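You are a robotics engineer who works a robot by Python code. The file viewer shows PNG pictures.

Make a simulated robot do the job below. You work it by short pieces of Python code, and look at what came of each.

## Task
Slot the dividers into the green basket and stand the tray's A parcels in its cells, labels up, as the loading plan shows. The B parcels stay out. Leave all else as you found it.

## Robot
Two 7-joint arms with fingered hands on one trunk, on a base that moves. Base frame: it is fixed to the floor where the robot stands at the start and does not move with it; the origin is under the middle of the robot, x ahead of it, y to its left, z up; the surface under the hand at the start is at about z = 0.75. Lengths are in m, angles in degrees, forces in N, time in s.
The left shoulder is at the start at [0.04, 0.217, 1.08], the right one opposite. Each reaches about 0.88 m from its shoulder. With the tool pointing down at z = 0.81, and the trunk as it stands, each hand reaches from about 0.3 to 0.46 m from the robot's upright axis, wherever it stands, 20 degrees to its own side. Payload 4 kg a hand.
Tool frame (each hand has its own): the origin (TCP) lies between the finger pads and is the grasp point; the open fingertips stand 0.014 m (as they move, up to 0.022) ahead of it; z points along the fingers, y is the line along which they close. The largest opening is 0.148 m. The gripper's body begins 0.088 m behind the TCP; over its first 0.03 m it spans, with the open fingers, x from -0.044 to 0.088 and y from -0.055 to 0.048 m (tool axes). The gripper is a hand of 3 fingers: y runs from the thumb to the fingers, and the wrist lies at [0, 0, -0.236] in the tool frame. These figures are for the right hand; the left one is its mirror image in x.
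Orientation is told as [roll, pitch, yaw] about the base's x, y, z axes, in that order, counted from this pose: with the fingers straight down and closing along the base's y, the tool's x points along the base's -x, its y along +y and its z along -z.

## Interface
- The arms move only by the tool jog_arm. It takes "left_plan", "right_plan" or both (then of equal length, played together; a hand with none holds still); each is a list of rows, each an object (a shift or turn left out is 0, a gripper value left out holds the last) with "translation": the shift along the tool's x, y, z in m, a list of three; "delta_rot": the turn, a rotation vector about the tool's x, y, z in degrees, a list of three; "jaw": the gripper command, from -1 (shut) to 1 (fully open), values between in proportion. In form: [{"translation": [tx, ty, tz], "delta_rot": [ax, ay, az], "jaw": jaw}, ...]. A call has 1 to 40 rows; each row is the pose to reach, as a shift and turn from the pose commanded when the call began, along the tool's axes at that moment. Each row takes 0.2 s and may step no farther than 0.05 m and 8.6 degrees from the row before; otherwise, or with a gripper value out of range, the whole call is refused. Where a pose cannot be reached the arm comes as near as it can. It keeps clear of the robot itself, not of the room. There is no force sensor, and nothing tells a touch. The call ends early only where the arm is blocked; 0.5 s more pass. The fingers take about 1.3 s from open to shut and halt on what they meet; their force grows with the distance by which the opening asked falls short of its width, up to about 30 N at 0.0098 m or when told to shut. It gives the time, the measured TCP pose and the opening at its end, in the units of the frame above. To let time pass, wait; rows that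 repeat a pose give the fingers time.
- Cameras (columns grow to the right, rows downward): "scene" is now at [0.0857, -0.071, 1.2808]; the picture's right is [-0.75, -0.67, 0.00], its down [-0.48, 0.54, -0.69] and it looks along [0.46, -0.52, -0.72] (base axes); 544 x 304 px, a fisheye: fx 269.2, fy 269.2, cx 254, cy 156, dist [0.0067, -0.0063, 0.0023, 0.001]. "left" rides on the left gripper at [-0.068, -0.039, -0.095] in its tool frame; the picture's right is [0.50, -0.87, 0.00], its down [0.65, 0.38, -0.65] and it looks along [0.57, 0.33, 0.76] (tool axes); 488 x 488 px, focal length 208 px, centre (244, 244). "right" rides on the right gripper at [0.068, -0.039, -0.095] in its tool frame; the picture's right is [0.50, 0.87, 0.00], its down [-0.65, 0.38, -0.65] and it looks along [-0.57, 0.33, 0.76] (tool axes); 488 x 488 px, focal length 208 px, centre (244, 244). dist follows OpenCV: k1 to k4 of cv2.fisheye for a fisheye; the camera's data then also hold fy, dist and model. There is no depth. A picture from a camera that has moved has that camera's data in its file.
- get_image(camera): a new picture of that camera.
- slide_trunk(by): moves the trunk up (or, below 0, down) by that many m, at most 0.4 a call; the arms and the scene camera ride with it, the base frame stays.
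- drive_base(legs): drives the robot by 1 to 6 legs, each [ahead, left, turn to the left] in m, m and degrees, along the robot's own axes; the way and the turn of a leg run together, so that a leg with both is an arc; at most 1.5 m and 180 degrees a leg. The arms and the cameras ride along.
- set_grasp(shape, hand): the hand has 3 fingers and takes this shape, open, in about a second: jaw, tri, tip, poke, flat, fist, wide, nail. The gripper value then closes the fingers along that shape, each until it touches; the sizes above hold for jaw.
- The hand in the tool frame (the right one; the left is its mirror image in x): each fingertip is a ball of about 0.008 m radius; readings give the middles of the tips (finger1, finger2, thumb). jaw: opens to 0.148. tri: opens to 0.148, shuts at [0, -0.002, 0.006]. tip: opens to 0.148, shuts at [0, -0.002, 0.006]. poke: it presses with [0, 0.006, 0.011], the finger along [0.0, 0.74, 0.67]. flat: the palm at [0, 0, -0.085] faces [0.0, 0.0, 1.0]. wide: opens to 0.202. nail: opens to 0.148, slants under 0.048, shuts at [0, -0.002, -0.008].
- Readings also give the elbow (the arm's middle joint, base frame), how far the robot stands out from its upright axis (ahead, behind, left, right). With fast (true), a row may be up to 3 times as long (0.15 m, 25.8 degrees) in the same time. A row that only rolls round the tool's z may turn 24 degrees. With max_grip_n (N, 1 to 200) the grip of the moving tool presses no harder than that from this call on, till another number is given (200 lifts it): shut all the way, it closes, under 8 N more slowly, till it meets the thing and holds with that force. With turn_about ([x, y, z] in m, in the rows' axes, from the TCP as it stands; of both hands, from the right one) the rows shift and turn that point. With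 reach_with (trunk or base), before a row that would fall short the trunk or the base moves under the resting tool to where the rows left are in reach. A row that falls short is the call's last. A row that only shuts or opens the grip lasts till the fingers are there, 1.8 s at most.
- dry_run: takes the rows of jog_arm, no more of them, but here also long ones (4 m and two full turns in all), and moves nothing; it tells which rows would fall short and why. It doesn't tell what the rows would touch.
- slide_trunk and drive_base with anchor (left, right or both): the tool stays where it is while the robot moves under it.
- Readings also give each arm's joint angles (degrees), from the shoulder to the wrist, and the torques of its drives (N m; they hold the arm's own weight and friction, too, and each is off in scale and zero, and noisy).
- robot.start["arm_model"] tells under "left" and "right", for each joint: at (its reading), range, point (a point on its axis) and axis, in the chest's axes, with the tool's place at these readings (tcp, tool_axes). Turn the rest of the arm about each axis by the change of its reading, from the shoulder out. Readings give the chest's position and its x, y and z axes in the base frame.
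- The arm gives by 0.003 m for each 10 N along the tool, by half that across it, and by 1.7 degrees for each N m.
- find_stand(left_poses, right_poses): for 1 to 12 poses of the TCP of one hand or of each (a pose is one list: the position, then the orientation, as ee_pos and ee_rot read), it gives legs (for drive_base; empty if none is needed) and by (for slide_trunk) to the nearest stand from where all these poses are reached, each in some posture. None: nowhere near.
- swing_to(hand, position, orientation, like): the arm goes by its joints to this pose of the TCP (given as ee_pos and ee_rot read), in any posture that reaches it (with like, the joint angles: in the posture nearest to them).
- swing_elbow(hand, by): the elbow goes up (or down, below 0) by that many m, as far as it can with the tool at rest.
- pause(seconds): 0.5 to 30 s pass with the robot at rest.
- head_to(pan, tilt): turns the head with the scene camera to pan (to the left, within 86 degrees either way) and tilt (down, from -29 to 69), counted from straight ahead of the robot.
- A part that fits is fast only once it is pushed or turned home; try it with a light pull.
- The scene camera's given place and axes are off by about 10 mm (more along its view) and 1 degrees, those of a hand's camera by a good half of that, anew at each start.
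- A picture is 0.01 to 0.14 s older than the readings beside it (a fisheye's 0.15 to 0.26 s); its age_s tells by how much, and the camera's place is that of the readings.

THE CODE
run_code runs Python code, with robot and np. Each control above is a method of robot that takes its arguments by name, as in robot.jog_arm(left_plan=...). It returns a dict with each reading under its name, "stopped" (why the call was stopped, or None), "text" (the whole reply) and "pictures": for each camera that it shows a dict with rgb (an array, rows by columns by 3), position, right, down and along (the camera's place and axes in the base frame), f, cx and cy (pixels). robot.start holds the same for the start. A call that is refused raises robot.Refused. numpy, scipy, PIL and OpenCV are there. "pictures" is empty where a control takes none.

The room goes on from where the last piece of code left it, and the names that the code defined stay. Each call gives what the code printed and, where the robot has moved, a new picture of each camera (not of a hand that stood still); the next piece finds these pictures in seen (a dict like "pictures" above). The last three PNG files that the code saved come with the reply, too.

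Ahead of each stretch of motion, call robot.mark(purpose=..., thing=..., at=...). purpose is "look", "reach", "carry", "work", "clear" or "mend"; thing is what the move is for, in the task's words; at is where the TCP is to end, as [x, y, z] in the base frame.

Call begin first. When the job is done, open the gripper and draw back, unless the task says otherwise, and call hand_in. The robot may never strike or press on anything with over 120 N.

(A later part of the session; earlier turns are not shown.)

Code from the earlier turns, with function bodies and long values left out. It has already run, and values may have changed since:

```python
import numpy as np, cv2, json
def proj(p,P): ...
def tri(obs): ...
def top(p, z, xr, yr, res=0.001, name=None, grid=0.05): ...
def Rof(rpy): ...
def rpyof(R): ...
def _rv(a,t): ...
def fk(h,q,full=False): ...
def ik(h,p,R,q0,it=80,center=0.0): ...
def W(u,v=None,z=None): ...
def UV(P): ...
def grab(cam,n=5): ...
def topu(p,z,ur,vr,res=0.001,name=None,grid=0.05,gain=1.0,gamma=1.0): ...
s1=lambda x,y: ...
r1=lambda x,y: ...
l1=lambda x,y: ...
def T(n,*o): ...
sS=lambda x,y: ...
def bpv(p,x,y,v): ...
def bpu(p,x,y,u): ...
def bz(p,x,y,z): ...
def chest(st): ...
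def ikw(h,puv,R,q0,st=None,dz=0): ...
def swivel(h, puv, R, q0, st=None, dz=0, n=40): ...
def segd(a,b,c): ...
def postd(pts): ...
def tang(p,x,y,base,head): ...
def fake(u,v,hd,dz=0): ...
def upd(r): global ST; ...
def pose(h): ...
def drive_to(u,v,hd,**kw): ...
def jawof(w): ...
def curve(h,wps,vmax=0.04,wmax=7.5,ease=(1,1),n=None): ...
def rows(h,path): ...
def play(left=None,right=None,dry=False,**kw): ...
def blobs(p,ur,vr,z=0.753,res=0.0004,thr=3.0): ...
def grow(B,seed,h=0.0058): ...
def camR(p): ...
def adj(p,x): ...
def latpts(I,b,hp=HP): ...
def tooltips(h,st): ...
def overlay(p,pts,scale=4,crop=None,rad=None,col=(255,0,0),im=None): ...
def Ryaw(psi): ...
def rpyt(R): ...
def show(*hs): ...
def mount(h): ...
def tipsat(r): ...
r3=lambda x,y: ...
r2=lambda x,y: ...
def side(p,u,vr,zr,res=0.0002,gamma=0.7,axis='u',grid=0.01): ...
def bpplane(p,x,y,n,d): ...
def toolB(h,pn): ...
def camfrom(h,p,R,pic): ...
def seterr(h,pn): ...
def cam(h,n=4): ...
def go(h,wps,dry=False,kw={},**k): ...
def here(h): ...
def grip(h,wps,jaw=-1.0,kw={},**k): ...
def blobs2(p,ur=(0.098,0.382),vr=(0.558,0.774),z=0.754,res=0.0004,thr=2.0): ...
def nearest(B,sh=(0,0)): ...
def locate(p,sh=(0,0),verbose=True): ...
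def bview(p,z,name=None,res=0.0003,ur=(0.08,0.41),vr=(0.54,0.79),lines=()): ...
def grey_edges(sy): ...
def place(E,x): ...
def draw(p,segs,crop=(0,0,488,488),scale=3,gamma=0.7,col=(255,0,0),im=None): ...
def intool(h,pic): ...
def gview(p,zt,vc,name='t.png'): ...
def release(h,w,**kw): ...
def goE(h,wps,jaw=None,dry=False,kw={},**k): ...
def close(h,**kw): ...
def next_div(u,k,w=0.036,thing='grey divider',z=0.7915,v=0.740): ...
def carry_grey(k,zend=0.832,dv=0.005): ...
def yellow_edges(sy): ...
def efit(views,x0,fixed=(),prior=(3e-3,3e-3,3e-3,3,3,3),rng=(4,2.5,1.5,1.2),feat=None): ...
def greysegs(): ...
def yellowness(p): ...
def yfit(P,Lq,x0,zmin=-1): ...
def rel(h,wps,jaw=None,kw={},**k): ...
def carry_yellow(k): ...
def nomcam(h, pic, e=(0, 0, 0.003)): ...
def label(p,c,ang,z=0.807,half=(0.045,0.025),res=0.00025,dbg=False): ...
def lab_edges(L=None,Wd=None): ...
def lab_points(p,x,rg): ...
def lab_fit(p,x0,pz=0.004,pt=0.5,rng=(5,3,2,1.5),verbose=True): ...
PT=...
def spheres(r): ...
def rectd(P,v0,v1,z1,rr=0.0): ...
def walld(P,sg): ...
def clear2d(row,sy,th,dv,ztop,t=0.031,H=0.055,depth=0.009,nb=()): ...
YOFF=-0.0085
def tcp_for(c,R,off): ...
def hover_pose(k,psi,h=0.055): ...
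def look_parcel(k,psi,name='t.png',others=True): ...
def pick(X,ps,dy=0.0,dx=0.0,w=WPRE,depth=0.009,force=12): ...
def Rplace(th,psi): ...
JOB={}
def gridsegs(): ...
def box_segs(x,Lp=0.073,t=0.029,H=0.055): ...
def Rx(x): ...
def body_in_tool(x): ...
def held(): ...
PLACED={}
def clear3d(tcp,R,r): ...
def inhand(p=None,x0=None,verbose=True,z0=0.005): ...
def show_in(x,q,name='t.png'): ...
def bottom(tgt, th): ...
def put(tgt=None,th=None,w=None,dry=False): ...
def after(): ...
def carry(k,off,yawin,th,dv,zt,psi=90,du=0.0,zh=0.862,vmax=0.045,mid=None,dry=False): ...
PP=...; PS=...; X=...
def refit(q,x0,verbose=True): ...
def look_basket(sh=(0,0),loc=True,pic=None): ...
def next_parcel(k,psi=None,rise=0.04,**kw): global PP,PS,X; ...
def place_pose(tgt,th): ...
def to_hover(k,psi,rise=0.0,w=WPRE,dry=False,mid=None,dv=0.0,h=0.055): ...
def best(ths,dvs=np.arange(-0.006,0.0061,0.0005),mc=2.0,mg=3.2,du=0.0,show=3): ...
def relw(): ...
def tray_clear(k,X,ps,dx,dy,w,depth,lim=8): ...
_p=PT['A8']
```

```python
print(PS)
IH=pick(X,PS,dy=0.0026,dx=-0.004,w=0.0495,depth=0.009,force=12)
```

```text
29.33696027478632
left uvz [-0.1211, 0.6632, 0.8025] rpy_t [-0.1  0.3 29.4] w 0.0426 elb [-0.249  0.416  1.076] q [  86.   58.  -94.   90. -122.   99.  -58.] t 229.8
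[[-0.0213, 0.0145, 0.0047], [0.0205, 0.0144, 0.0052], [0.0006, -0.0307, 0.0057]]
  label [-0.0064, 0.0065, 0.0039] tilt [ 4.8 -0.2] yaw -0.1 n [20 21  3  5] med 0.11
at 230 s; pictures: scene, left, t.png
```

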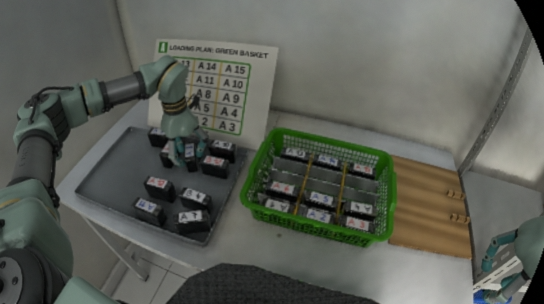

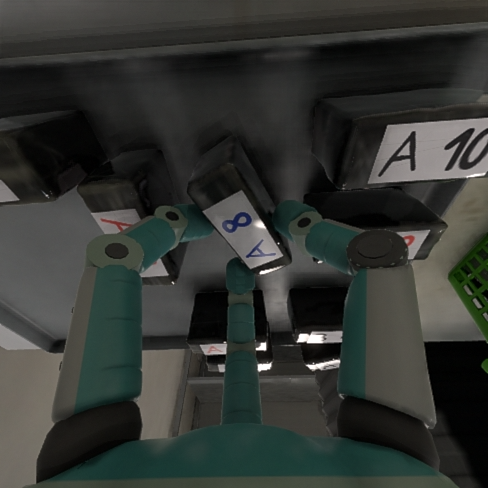

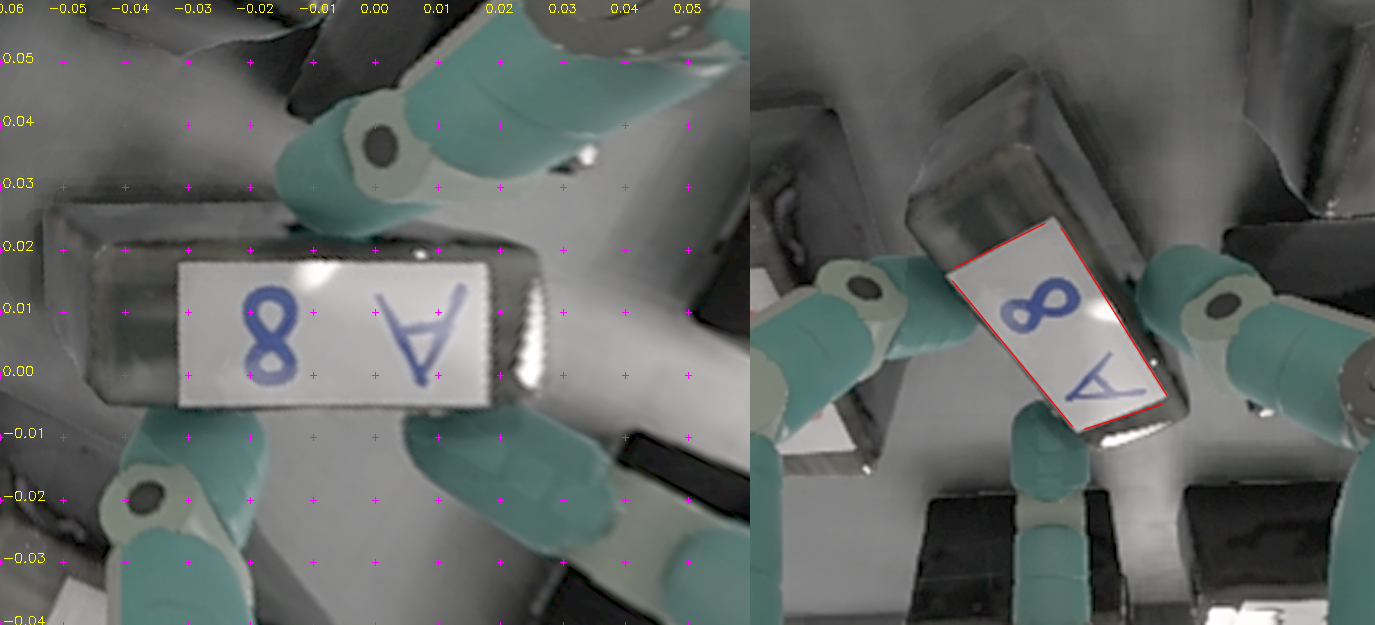

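```python
IH[3]=1.0
EL=(np.array([-0.0068,-0.0035,0.0015]),np.eye(3))
if carry('A8',off=(-0.0095,-0.009,-0.004),yawin=0.0,th=1.5,dv=0.003,zt=0.824,zh=0.864,du=-0.0015):
    JOB.update(bo=(-0.003,0.0015,0.0),x=IH,H=0.051,t=0.029)
    p=look_basket()
    TG,TH=best([2,4,5],mc=1.3,du=-0.0015)
```

```text
left uvz [0.2573, 0.6645, 0.8546] rpy_t [ 1.4 -0.3 90.2] w 0.0376 elb [0.003 0.553 1.065] q [  85.   12.  -82.   83. -136.  120.   31.] t 233.7
locate: n 97 of 104 rms 0.24 shift mm [-0.933  0.616  1.435] deg [-0.185 -0.002 -0.001] i -20.0 16.0 j -3.0 9.0
left tool in basket frame [0.2495, 0.6614, 0.8577] [ 1.59 -0.3  90.25] err mm [-7.731 -3.183  3.074] [-0.185 -0.002 -0.001]
  label [-0.0054, 0.0066, 0.0017] tilt [-3.3 -3.1] yaw 0.1 n [24 21 14  8] med 0.09
  in-hand change mm/deg [ 0.9  0.2 -2.2] [-4.3 -2.9  0.2] [[-0.0131, 0.0126, 0.0035], [0.0129, 0.0126, 0.0029], [0.0006, -0.0307, 0.0057]]
  held [0.2411, 0.6695, 0.8589, -4.8782, -2.7819, 0.4318] target [0.239, 0.6682, 0.824]
[0.239, 0.6692, 0.8218] 5
  tcp [0.2474, 0.661, 0.8203] [ 1.7 -1.6 89.8] w 0.0491 clear {'wall': 61.2, 'side': 88.8, 'div': 10.6, 'A5': 1.3} bottom centre dv -0.4 z above floor 14.9; at divider top gaps front 6.5 back 3.4
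[0.239, 0.6687, 0.8223] 5
  tcp [0.2474, 0.6605, 0.8208] [ 1.7 -1.6 89.8] w 0.0491 clear {'wall': 61.8, 'side': 88.9, 'div': 11.0, 'A5': 1.3} bottom centre dv -0.9 z above floor 15.4; at divider top gaps front 6.0 back 3.9
[0.239, 0.6687, 0.8228] 4
  tcp [0.2474, 0.6605, 0.8212] [ 0.7 -1.6 89.8] w 0.0491 clear {'wall': 63.0, 'side': 88.9, 'div': 11.3, 'A5': 1.4} bottom centre dv -0.1 z above floor 16.1; at divider top gaps front 6.5 back 3.5
at 234 s; pictures: scene, left, t.png
```

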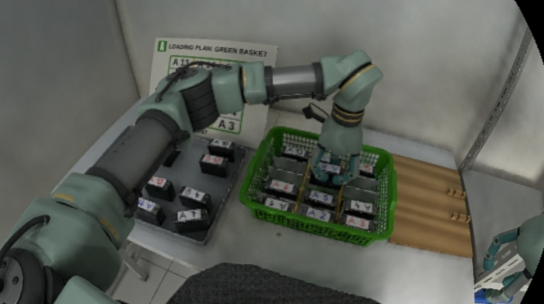

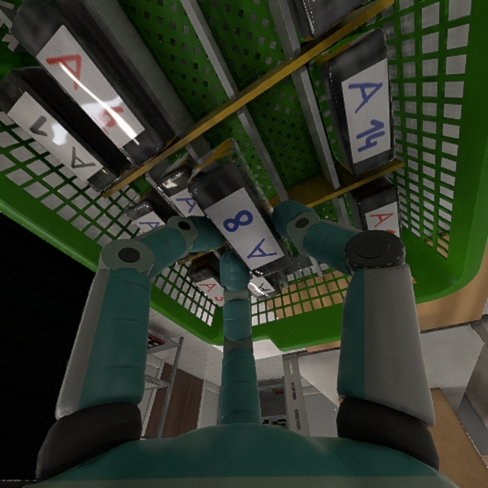

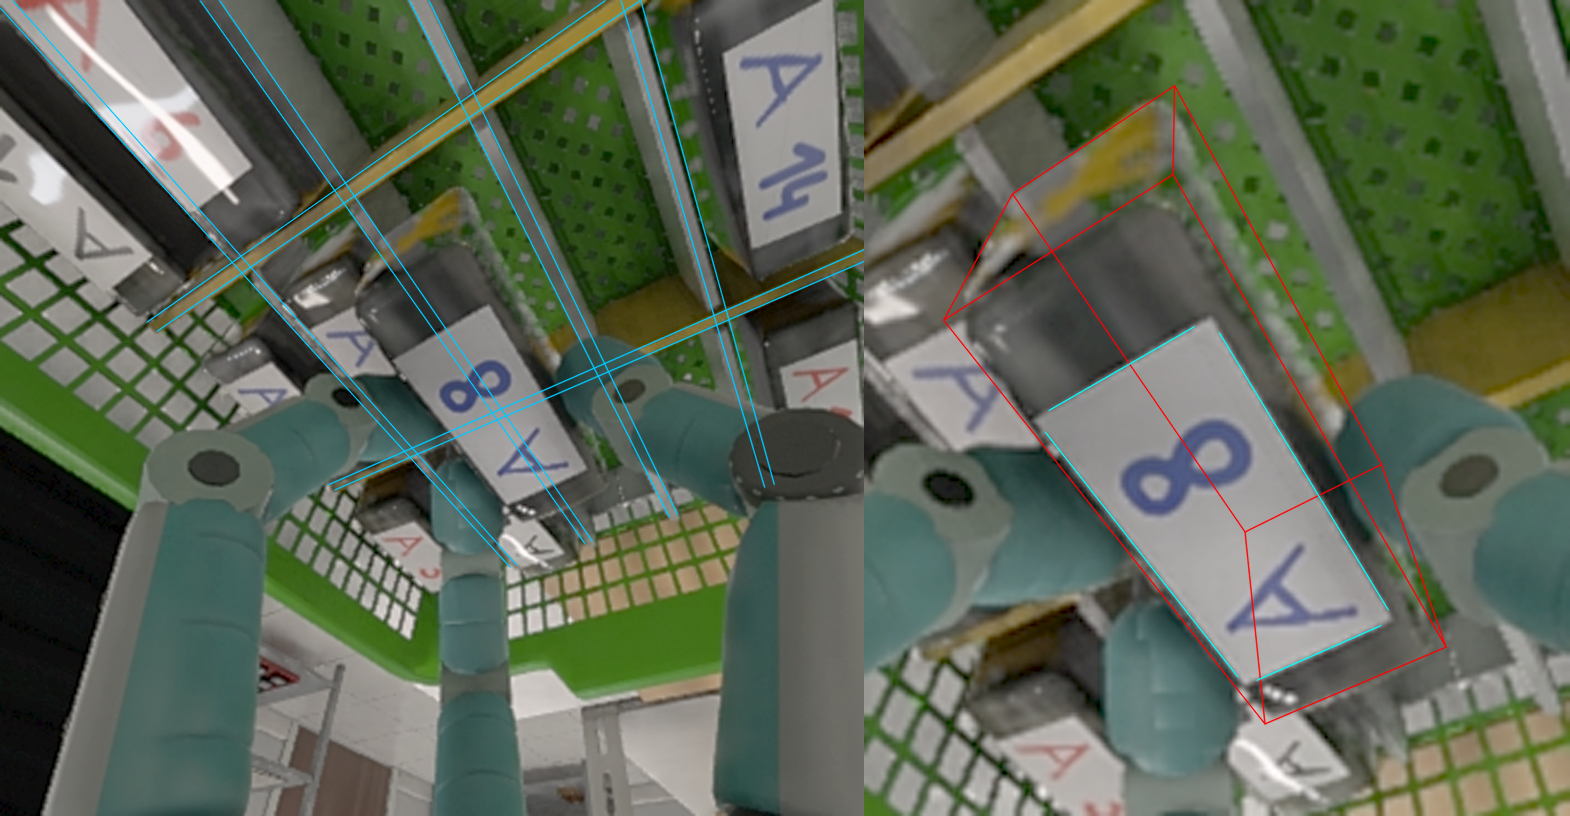

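```python
p=put((0.239,0.6687,0.822),5)
```

```text
tcp [0.2474, 0.6605, 0.8205] [ 1.7 -1.6 89.8] w 0.0491 clear {'wall': 61.7, 'side': 88.8, 'div': 10.7, 'A5': 1.0} bottom centre dv -0.9 z above floor 15.1; at divider top gaps front 6.0 back 3.9
left uvz [0.2529, 0.6652, 0.8183] rpy_t [ 1.4 -1.6 89.7] w 0.0376 elb [0.004 0.551 1.042] q [  82.   12.  -84.   82. -137.  118.   32.] t 235.2
left uvz [0.2532, 0.6654, 0.8188] rpy_t [ 1.3 -1.6 89.7] w 0.0489 elb [0.004 0.551 1.042] q [  82.   12.  -84.   82. -137.  118.   32.] t 236.5
locate: n 89 of 93 rms 0.25 shift mm [ 1.395 -0.593  0.509] deg [-0.035  0.093  0.014] i -20.0 22.0 j -3.0 9.0
  label [0.249, 0.6664, 0.8045] tilt [-0.1  1.1] yaw 2.3 n [24 21 14  0] med 0.06
  cell 0.2405 0.6652
at 237 s; pictures: scene, left, t0.png
```

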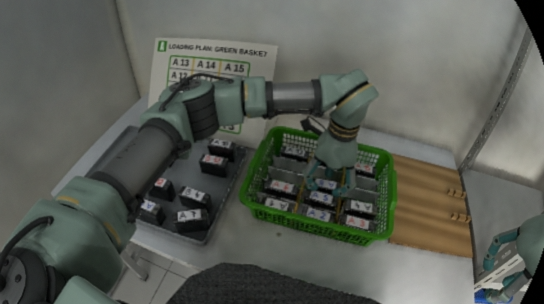

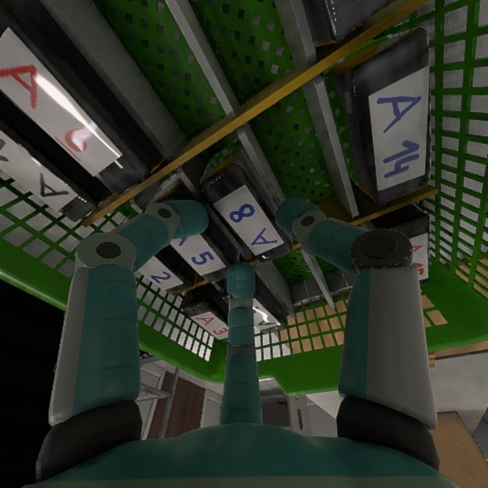

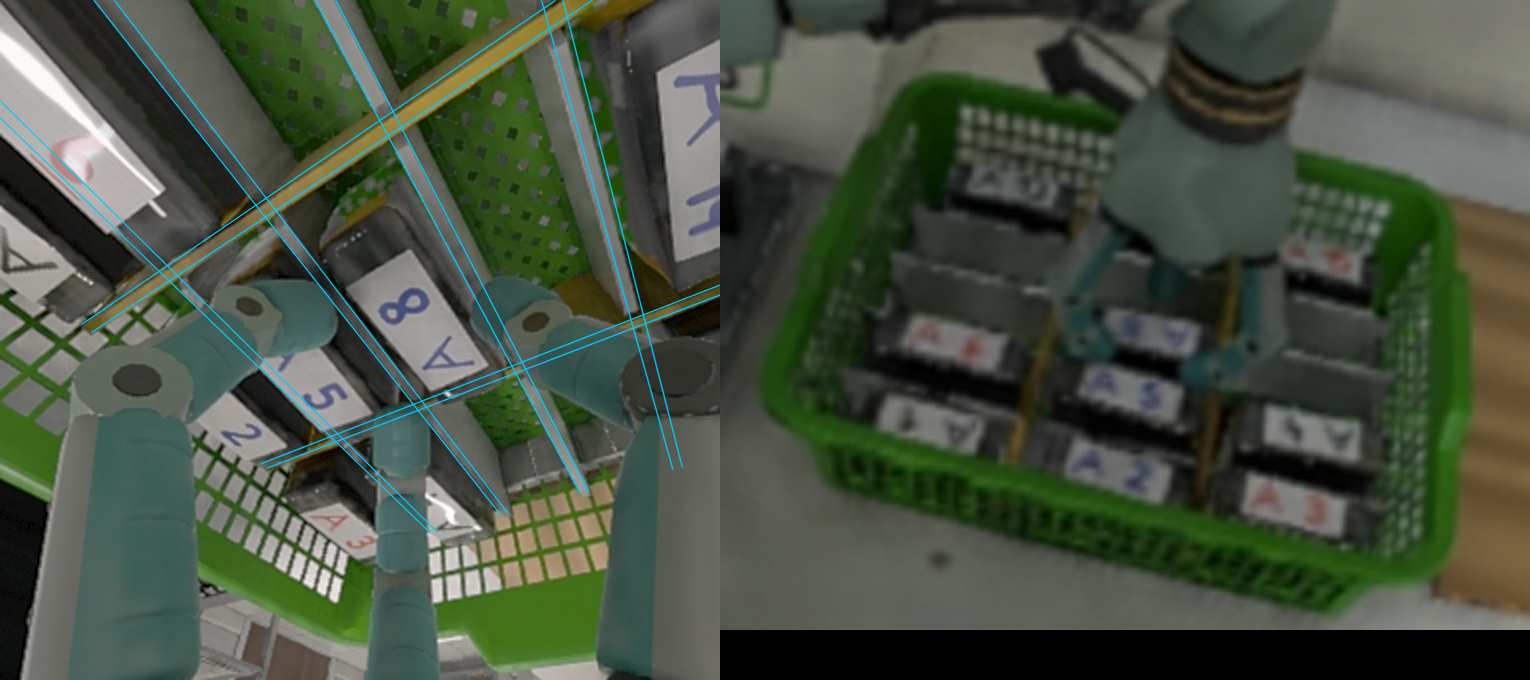

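```python
PT['A9']=(-0.179,0.665,0.810,88.5)
next_parcel('A9',psi=178.5,w=0.055)
```

```text
left uvz [-0.1696, 0.6633, 0.8625] rpy_t [  0.   -0.3 178.5] w 0.0547 elb [-0.257  0.401  1.055] q [  78.   60.  -69.   85. -141.  125.   70.] t 240.3
  label [-0.1841, 0.6707, 0.8092] tilt [0.5 0.2] yaw 95.2 n [15 24 10 14] med 0.1
  was (-0.179, 0.665, 0.81, 88.5) tcp [-0.1736, 0.6623, 0.866]
at 240 s; pictures: scene, left, t.png
```

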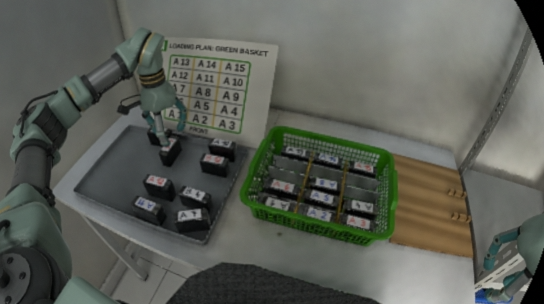

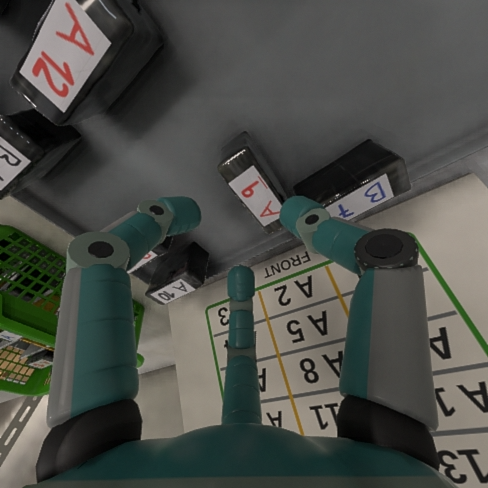

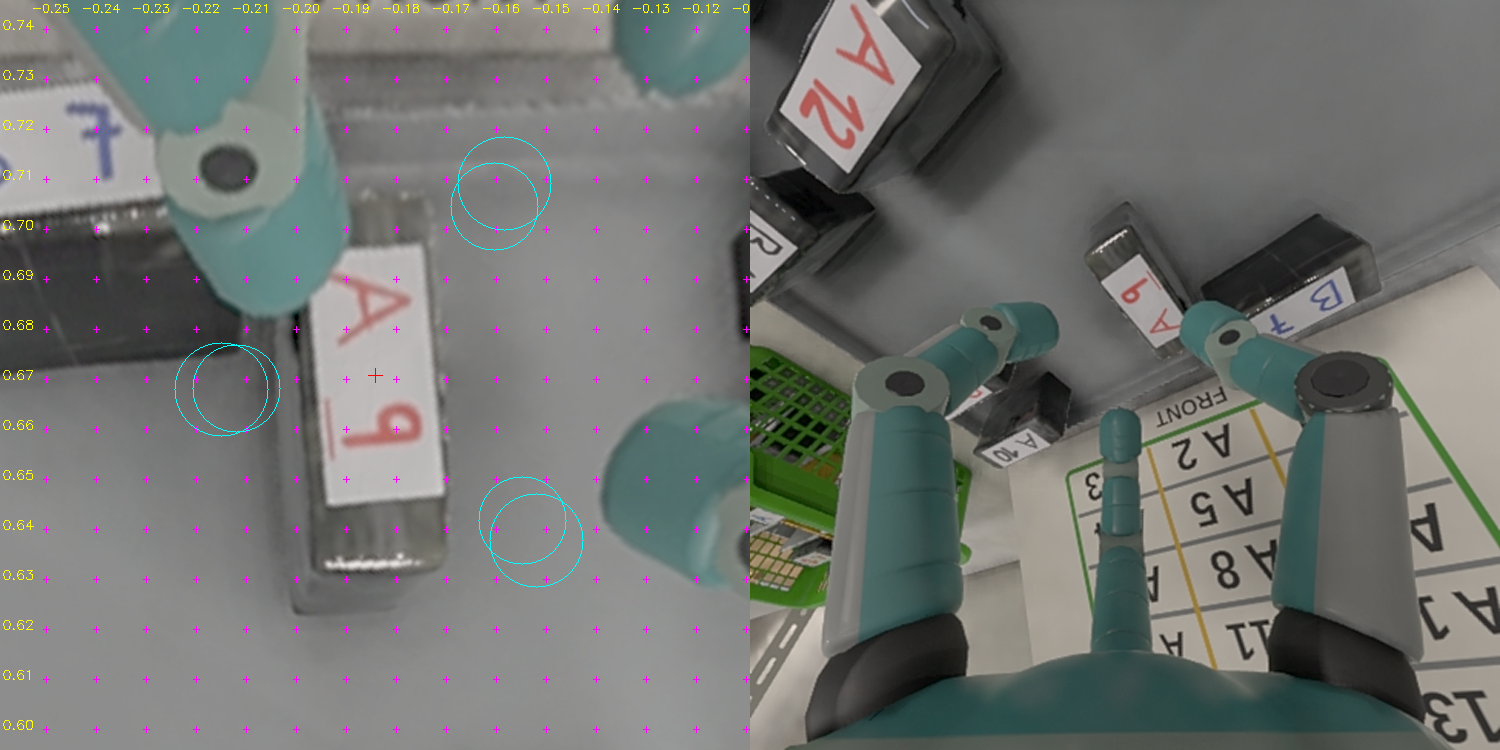

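```python
print(PS)
IH=pick(X,PS-2,dy=0.0012,dx=0.0012,w=0.054,depth=0.0095,force=12)
```

```text
185.16061238973114
left uvz [-0.171, 0.6718, 0.8024] rpy_t [   0.1    0.  -176.8] w 0.0376 elb [-0.253  0.4    1.023] q [  69.   58.  -65.   83. -141.  116.   78.] t 243.5
[[-0.0139, 0.0126, 0.0023], [0.014, 0.0123, 0.0034], [-0.0005, -0.0286, 0.0066]]
  label [0.0001, 0.0064, 0.0045] tilt [-2.3 -0.3] yaw 2.1 n [19 24 14 14] med 0.1
at 243 s; pictures: scene, left, t.png
```

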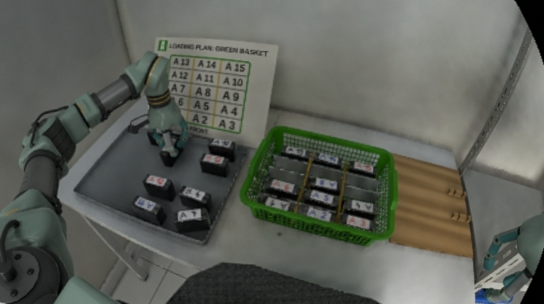

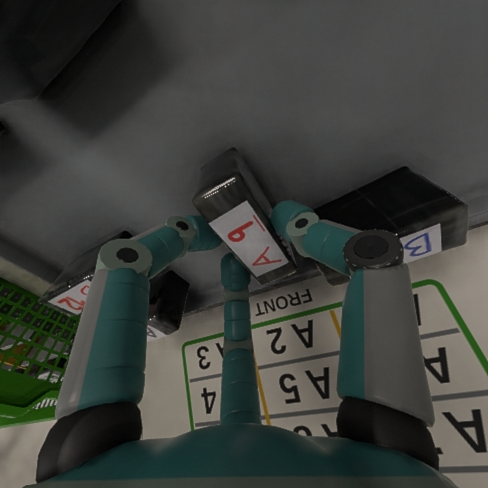

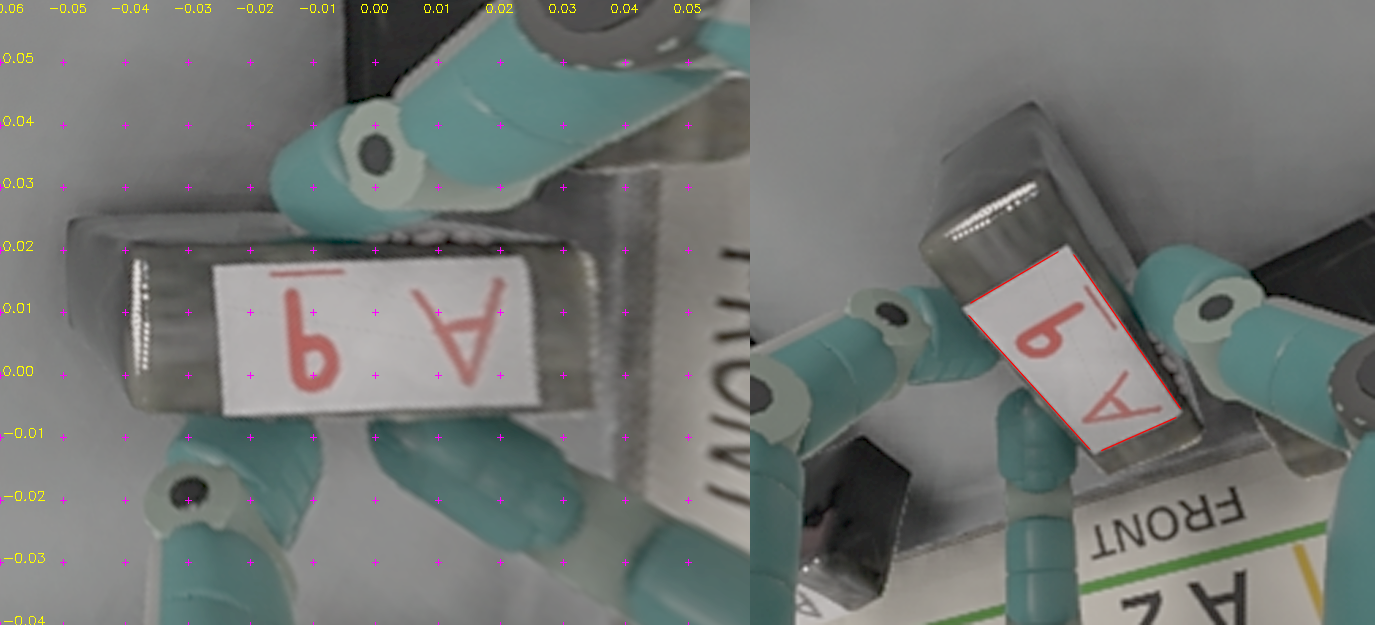

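```python
EL=(np.array([-0.0075,-0.0035,0.002]),np.eye(3))
if carry('A9',off=(-0.002,-0.008,-0.0045),yawin=0.0,th=1.5,dv=0.003,zt=0.824,zh=0.866,du=-0.0015,mid=183.2):
    JOB.update(bo=(-0.002,0.0008,-2.1),x=IH,H=0.052,t=0.029)
    p=look_basket()
    TG,TH=best([2,4,5],mc=1.3,du=-0.0015)
```

```text
left uvz [0.3417, 0.6624, 0.8558] rpy_t [ 1.4  0.  89.9] w 0.0366 elb [0.083 0.55  1.072] q [  87.   -1.  -83.   70. -134.  118.   33.] t 248.1
locate: n 67 of 74 rms 0.16 shift mm [0.466 0.157 2.197] deg [ 0.072  0.228 -0.071] i -1.0 22.0 j -2.0 9.0
left tool in basket frame [0.3343, 0.6591, 0.8597] [ 1.33 -0.23 89.88] err mm [-7.452 -3.313  3.869] [ 0.072  0.228 -0.071]
  label [-0.0001, 0.0069, 0.0046] tilt [-1.8 -0.2] yaw 1.5 n [13 24 13  7] med 0.11
  in-hand change mm/deg [-0.2  0.5  0.1] [ 0.6  0.1 -0.6] [[-0.0139, 0.0126, 0.0023], [0.0129, 0.013, 0.0037], [-0.0005, -0.0286, 0.0066]]
  held [0.3321, 0.6668, 0.8641, -3.0865, 0.0291, -0.7012] target [0.3305, 0.6682, 0.824]
[0.3305, 0.6692, 0.8238] 5
  tcp [0.3328, 0.6614, 0.8197] [ 3.2  0.3 90.6] w 0.0468 clear {'wall': 59.7, 'side': 6.9, 'div': 9.0, 'A4': 1.4} bottom centre dv -0.5 z above floor 15.9; at divider top gaps front 6.4 back 3.5
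[0.3305, 0.6687, 0.8243] 5
  tcp [0.3328, 0.6609, 0.8202] [ 3.2  0.3 90.6] w 0.0468 clear {'wall': 60.3, 'side': 7.1, 'div': 9.4, 'A4': 1.3} bottom centre dv -1.0 z above floor 16.4; at divider top gaps front 5.8 back 4.1
[0.3305, 0.6687, 0.8248] 4
  tcp [0.3328, 0.6609, 0.8205] [ 2.2  0.3 90.6] w 0.0468 clear {'wall': 61.4, 'side': 7.1, 'div': 10.3, 'A4': 1.5} bottom centre dv -0.1 z above floor 17.1; at divider top gaps front 6.3 back 3.6
at 248 s; pictures: scene, left, t.png
```

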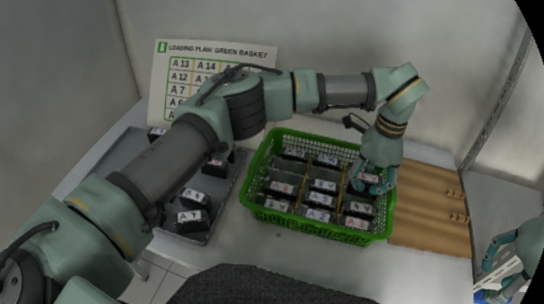

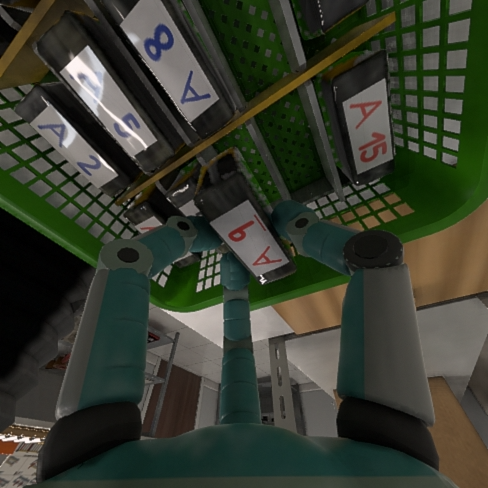

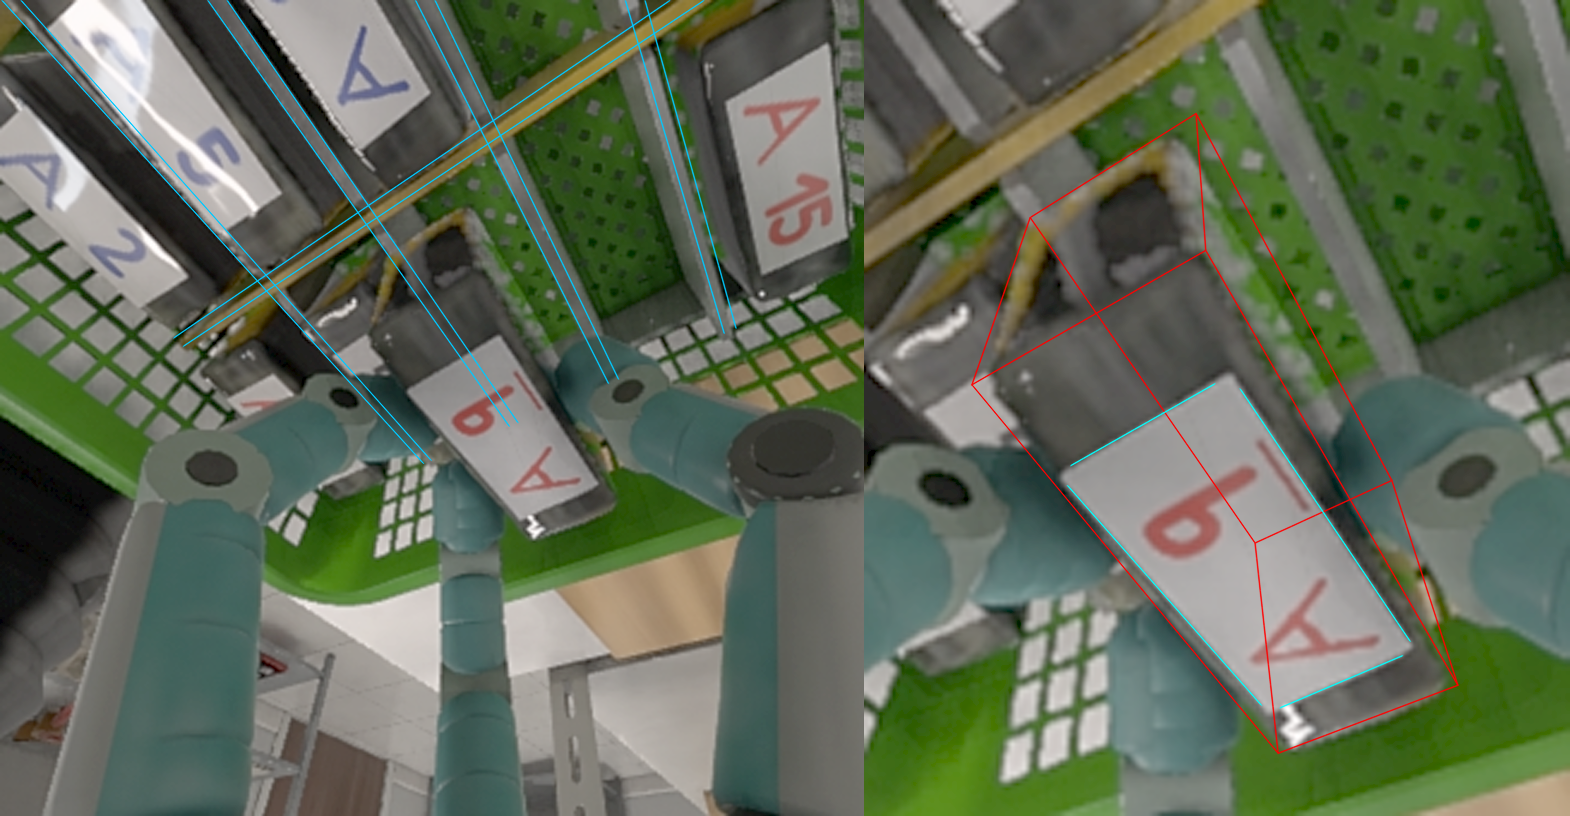

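```python
p=put((0.3305,0.6686,0.8243),3.5)
```

```text
tcp [0.3328, 0.6609, 0.82] [ 1.7  0.3 90.6] w 0.0468 clear {'wall': 61.7, 'side': 6.8, 'div': 10.0, 'A4': 1.0} bottom centre dv 0.2 z above floor 16.7; at divider top gaps front 6.5 back 3.4
left uvz [0.3385, 0.6653, 0.8176] rpy_t [ 1.8  0.6 90.4] w 0.0367 elb [0.081 0.547 1.048] q [  82.   -1.  -84.   69. -135.  114.   34.] t 249.5
left uvz [0.3389, 0.6653, 0.8174] rpy_t [ 1.8  0.6 90.4] w 0.0481 elb [0.081 0.547 1.048] q [  82.   -1.  -84.   69. -135.  114.   34.] t 250.8
locate: n 51 of 55 rms 0.28 shift mm [ 0.59  -0.496 -1.316] deg [ 0.058 -0.212  0.111] i 0.0 22.0 j 4.0 9.0
  label [0.3387, 0.6672, 0.8067] tilt [ 1.5 -0.1] yaw 2.6 n [19 24 12 14] med 0.11
  cell 0.332 0.6652
at 251 s; pictures: scene, left, t0.png
```

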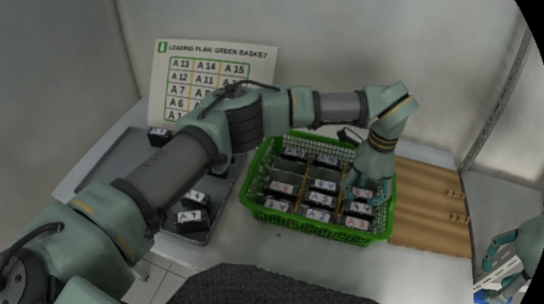

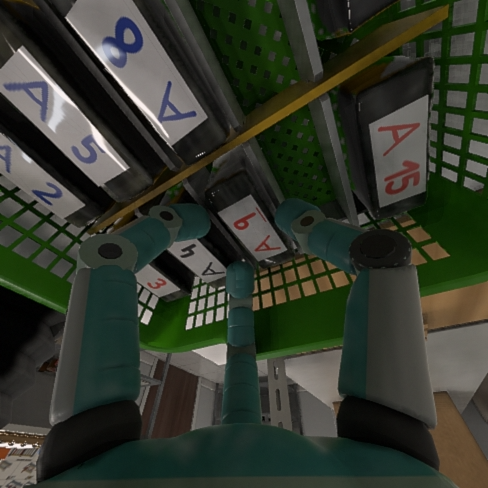

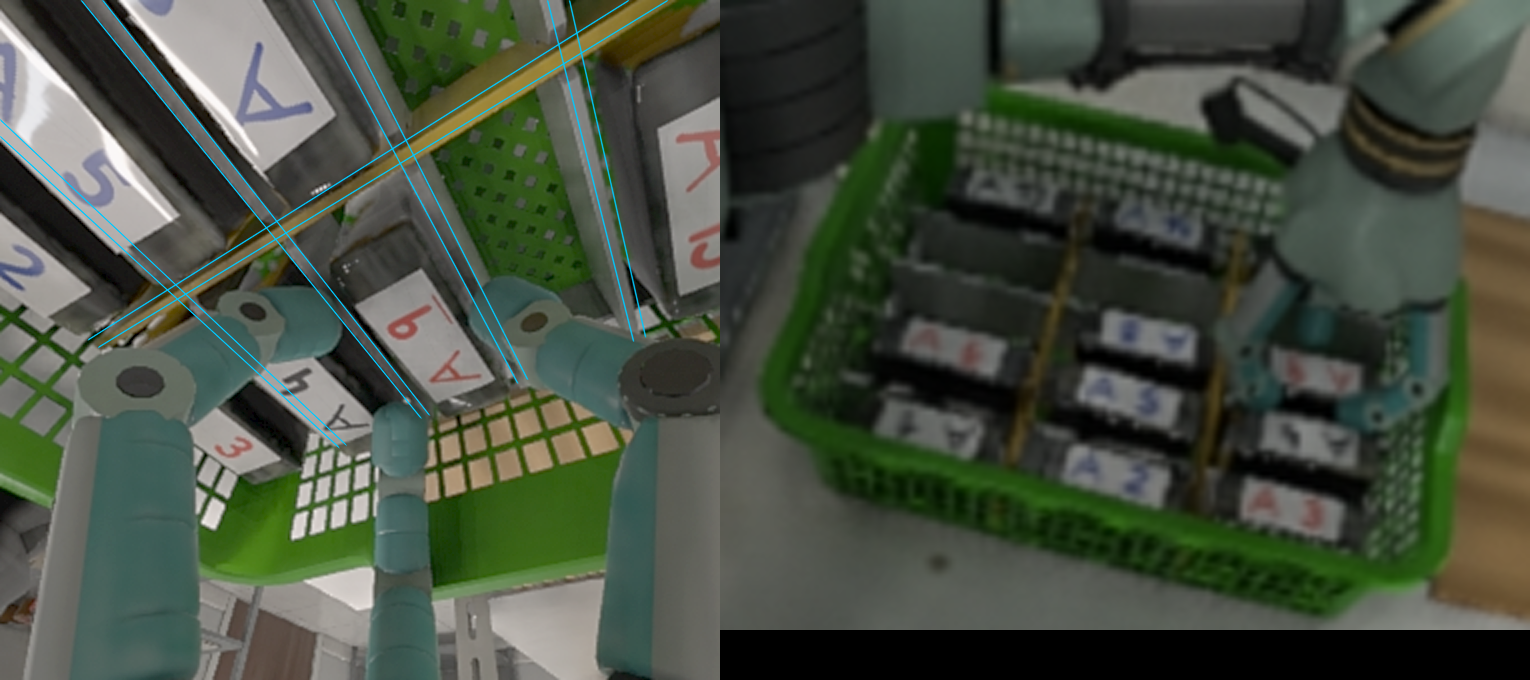

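```python
PT['A7']=(-0.016,0.484,0.809,30)
next_parcel('A7',w=0.055)
```

```text
left uvz [-0.0055, 0.4754, 0.8615] rpy_t [ -0.2  -0.4 120. ] w 0.0554 elb [-0.267  0.388  1.048] q [  74.   62.  -68.  140. -134.  126.   64.] t 254.4
  label [-0.012, 0.487, 0.8086] tilt [ 0.1 -2.3] yaw 30.1 n [22 24 13 14] med 0.07
  was (-0.016, 0.484, 0.809, 30) tcp [-0.0095, 0.4744, 0.865]
at 254 s; pictures: scene, left, t.png
```

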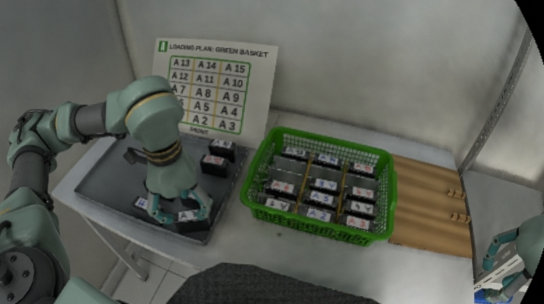

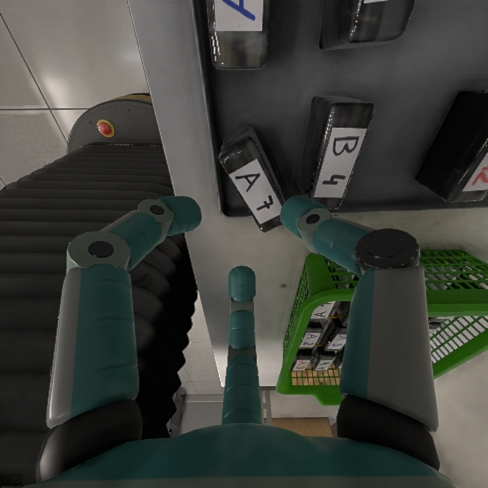

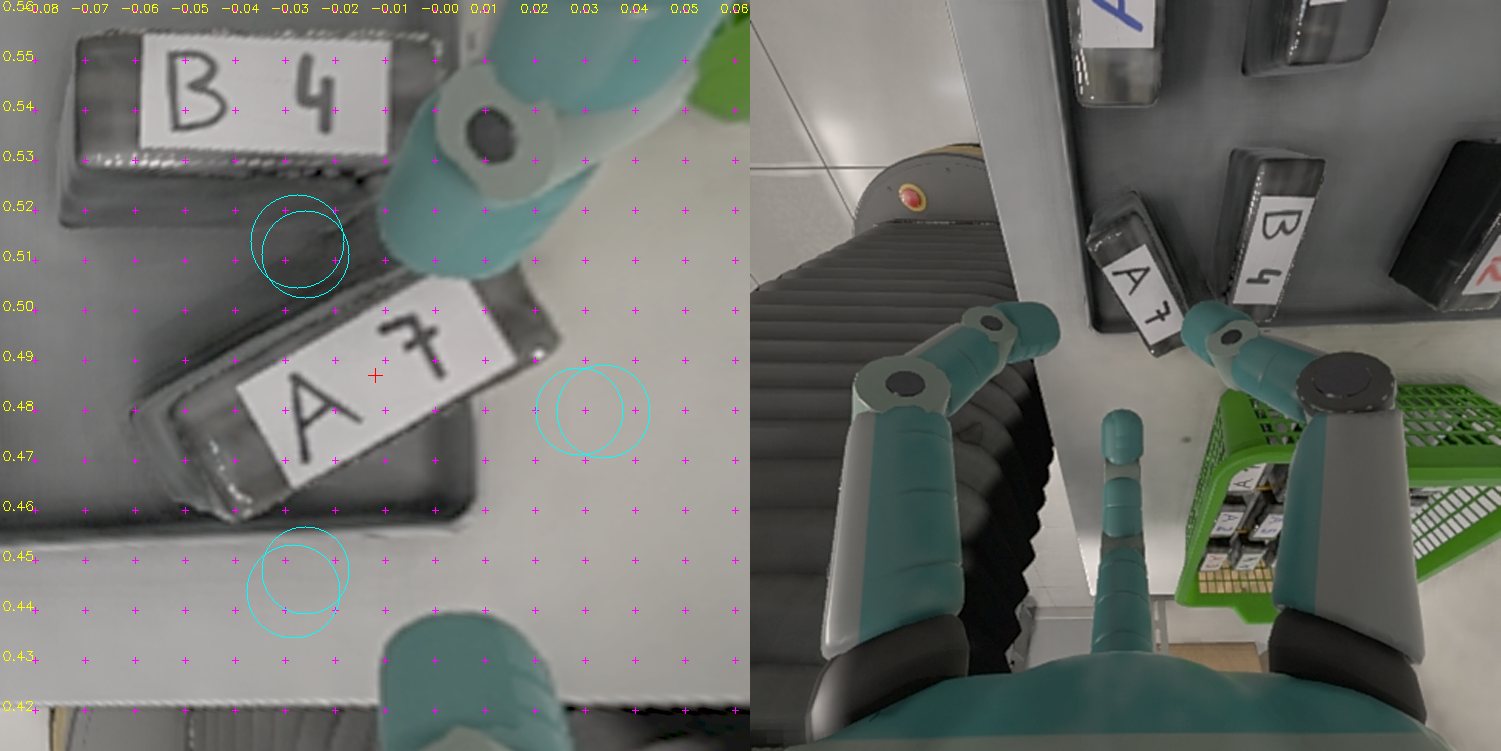

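```python
IH=pick(X,PS,dy=0.001,dx=0.0016,w=0.053,depth=0.0095,force=12)
```

```text
left uvz [-0.0063, 0.4813, 0.8029] rpy_t [  0.    0.3 120.5] w 0.0436 elb [-0.269  0.376  1.016] q [  65.   62.  -71.  138. -140.  118.   66.] t 256.7
[[-0.0253, 0.0139, 0.0059], [0.0231, 0.0142, 0.0061], [0.0006, -0.0317, 0.0061]]
  label [0.0022, 0.006, 0.0033] tilt [ 0.1 -0.8] yaw 2.6 n [14 24 14 14] med 0.09
at 257 s; pictures: scene, left, t.png
```

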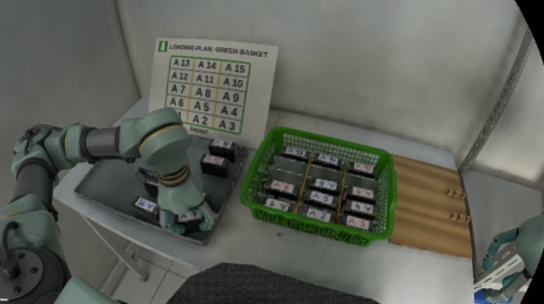

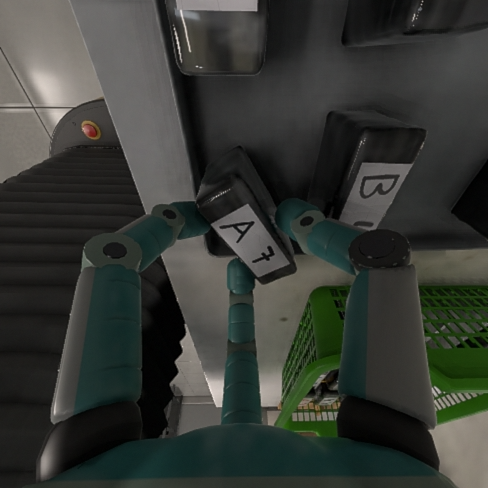

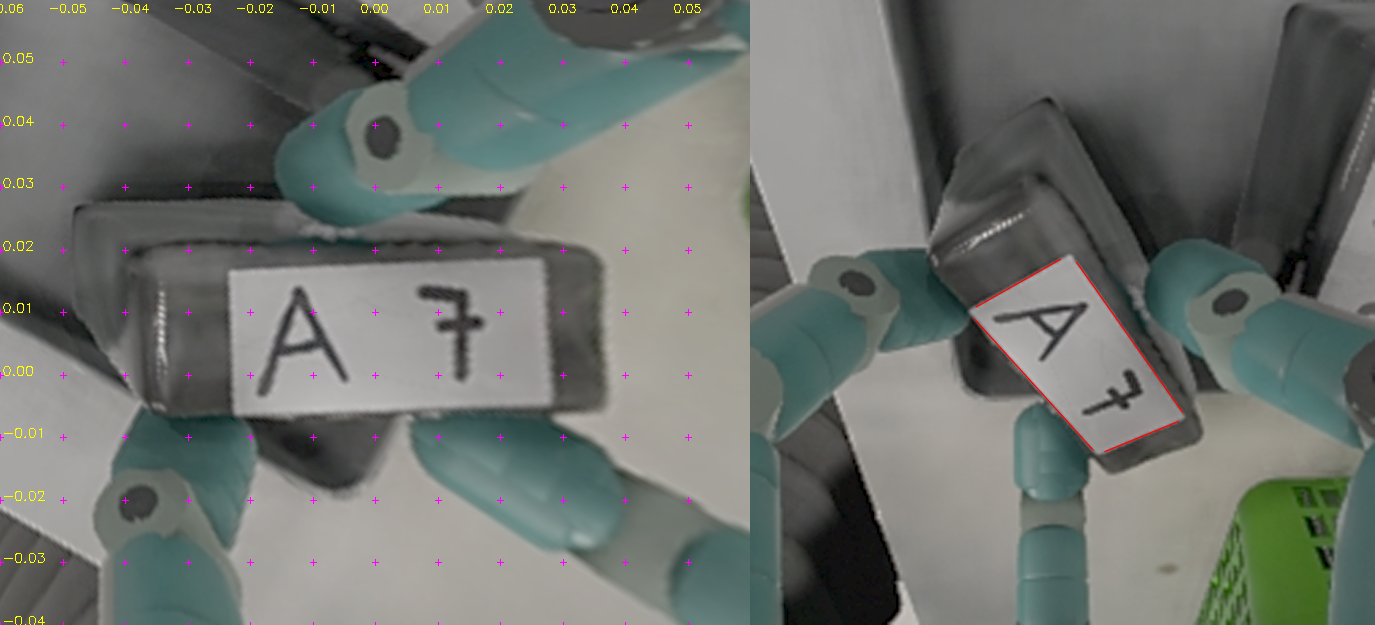

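```python
EL=(np.array([-0.0058,-0.003,0.002]),np.eye(3))
if carry('A7',off=(-0.001,-0.0088,-0.004),yawin=0.0,th=1.5,dv=0.003,zt=0.825,zh=0.868,du=-0.001,vmax=0.04):
    JOB.update(bo=(-0.003,0.0013,-2.1),x=IH,H=0.052,t=0.029)
    p=look_basket()
    u,v,z=PT['A6'][:3]; d=label(p,(0.1527,0.622),0,0.811)
    try:
        x=lab_fit(p,[0.1527,0.622,0.811,0,0,0,0],pz=0.002,pt=3,rng=(4,3,2,1.5))
    except Exception as e: print(e)
    PLACED['A6']=(0.1527,0.622,0.8108)
    TG,TH=best([2,4,5],mc=1.3,du=-0.001)
```

```text
left uvz [0.1555, 0.6631, 0.8624] rpy_t [ 1.6 -0.1 90. ] w 0.0378 elb [-0.09   0.531  1.069] q [  86.   27.  -82.   93. -132.  119.   27.] t 260.3
locate: n 54 of 58 rms 0.18 shift mm [ 0.115 -1.122  0.336] deg [ 0.159 -0.307  0.004] i -21.0 22.0 j -2.0 9.0
left tool in basket frame [0.1503, 0.6593, 0.865] [ 1.44  0.21 90.05] err mm [-5.193 -3.863  2.588] [ 0.159 -0.307  0.004]
  label [0.0022, 0.0071, 0.0036] tilt [-4.5 -2.4] yaw 2.2 n [11 24 14  4] med 0.09
  in-hand change mm/deg [0.  1.1 0.3] [-4.6 -1.7 -0.4] [[-0.0118, 0.0105, 0.0018], [0.0119, 0.0121, 0.003], [0.0, -0.0296, 0.005]]
  held [0.1495, 0.6676, 0.8681, -5.902, -2.6344, 0.124] target [0.148, 0.6682, 0.825]
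  label [0.1513, 0.6221, 0.811] tilt [0. 0.] yaw 0.0 n [0 0 1 0] med 0.0
[0.148, 0.6692, 0.8248] 5
  tcp [0.1487, 0.6609, 0.8214] [ 0.5 -0.9 89.9] w 0.0468 clear {'wall': 63.5, 'side': 8.9, 'div': 11.9, 'A6': 1.3} bottom centre dv -0.5 z above floor 16.9; at divider top gaps front 6.3 back 3.6
[0.148, 0.6687, 0.8258] 4
  tcp [0.1487, 0.6604, 0.8223] [-0.5 -0.9 89.9] w 0.0468 clear {'wall': 65.3, 'side': 9.0, 'div': 12.4, 'A6': 1.4} bottom centre dv -0.1 z above floor 18.1; at divider top gaps front 6.3 back 3.7
[0.148, 0.6687, 0.8258] 5
  tcp [0.1487, 0.6604, 0.8224] [ 0.5 -0.9 89.9] w 0.0468 clear {'wall': 64.3, 'side': 9.2, 'div': 12.9, 'A6': 1.5} bottom centre dv -1.0 z above floor 17.9; at divider top gaps front 5.7 back 4.2
at 260 s; pictures: scene, left, t.png
```

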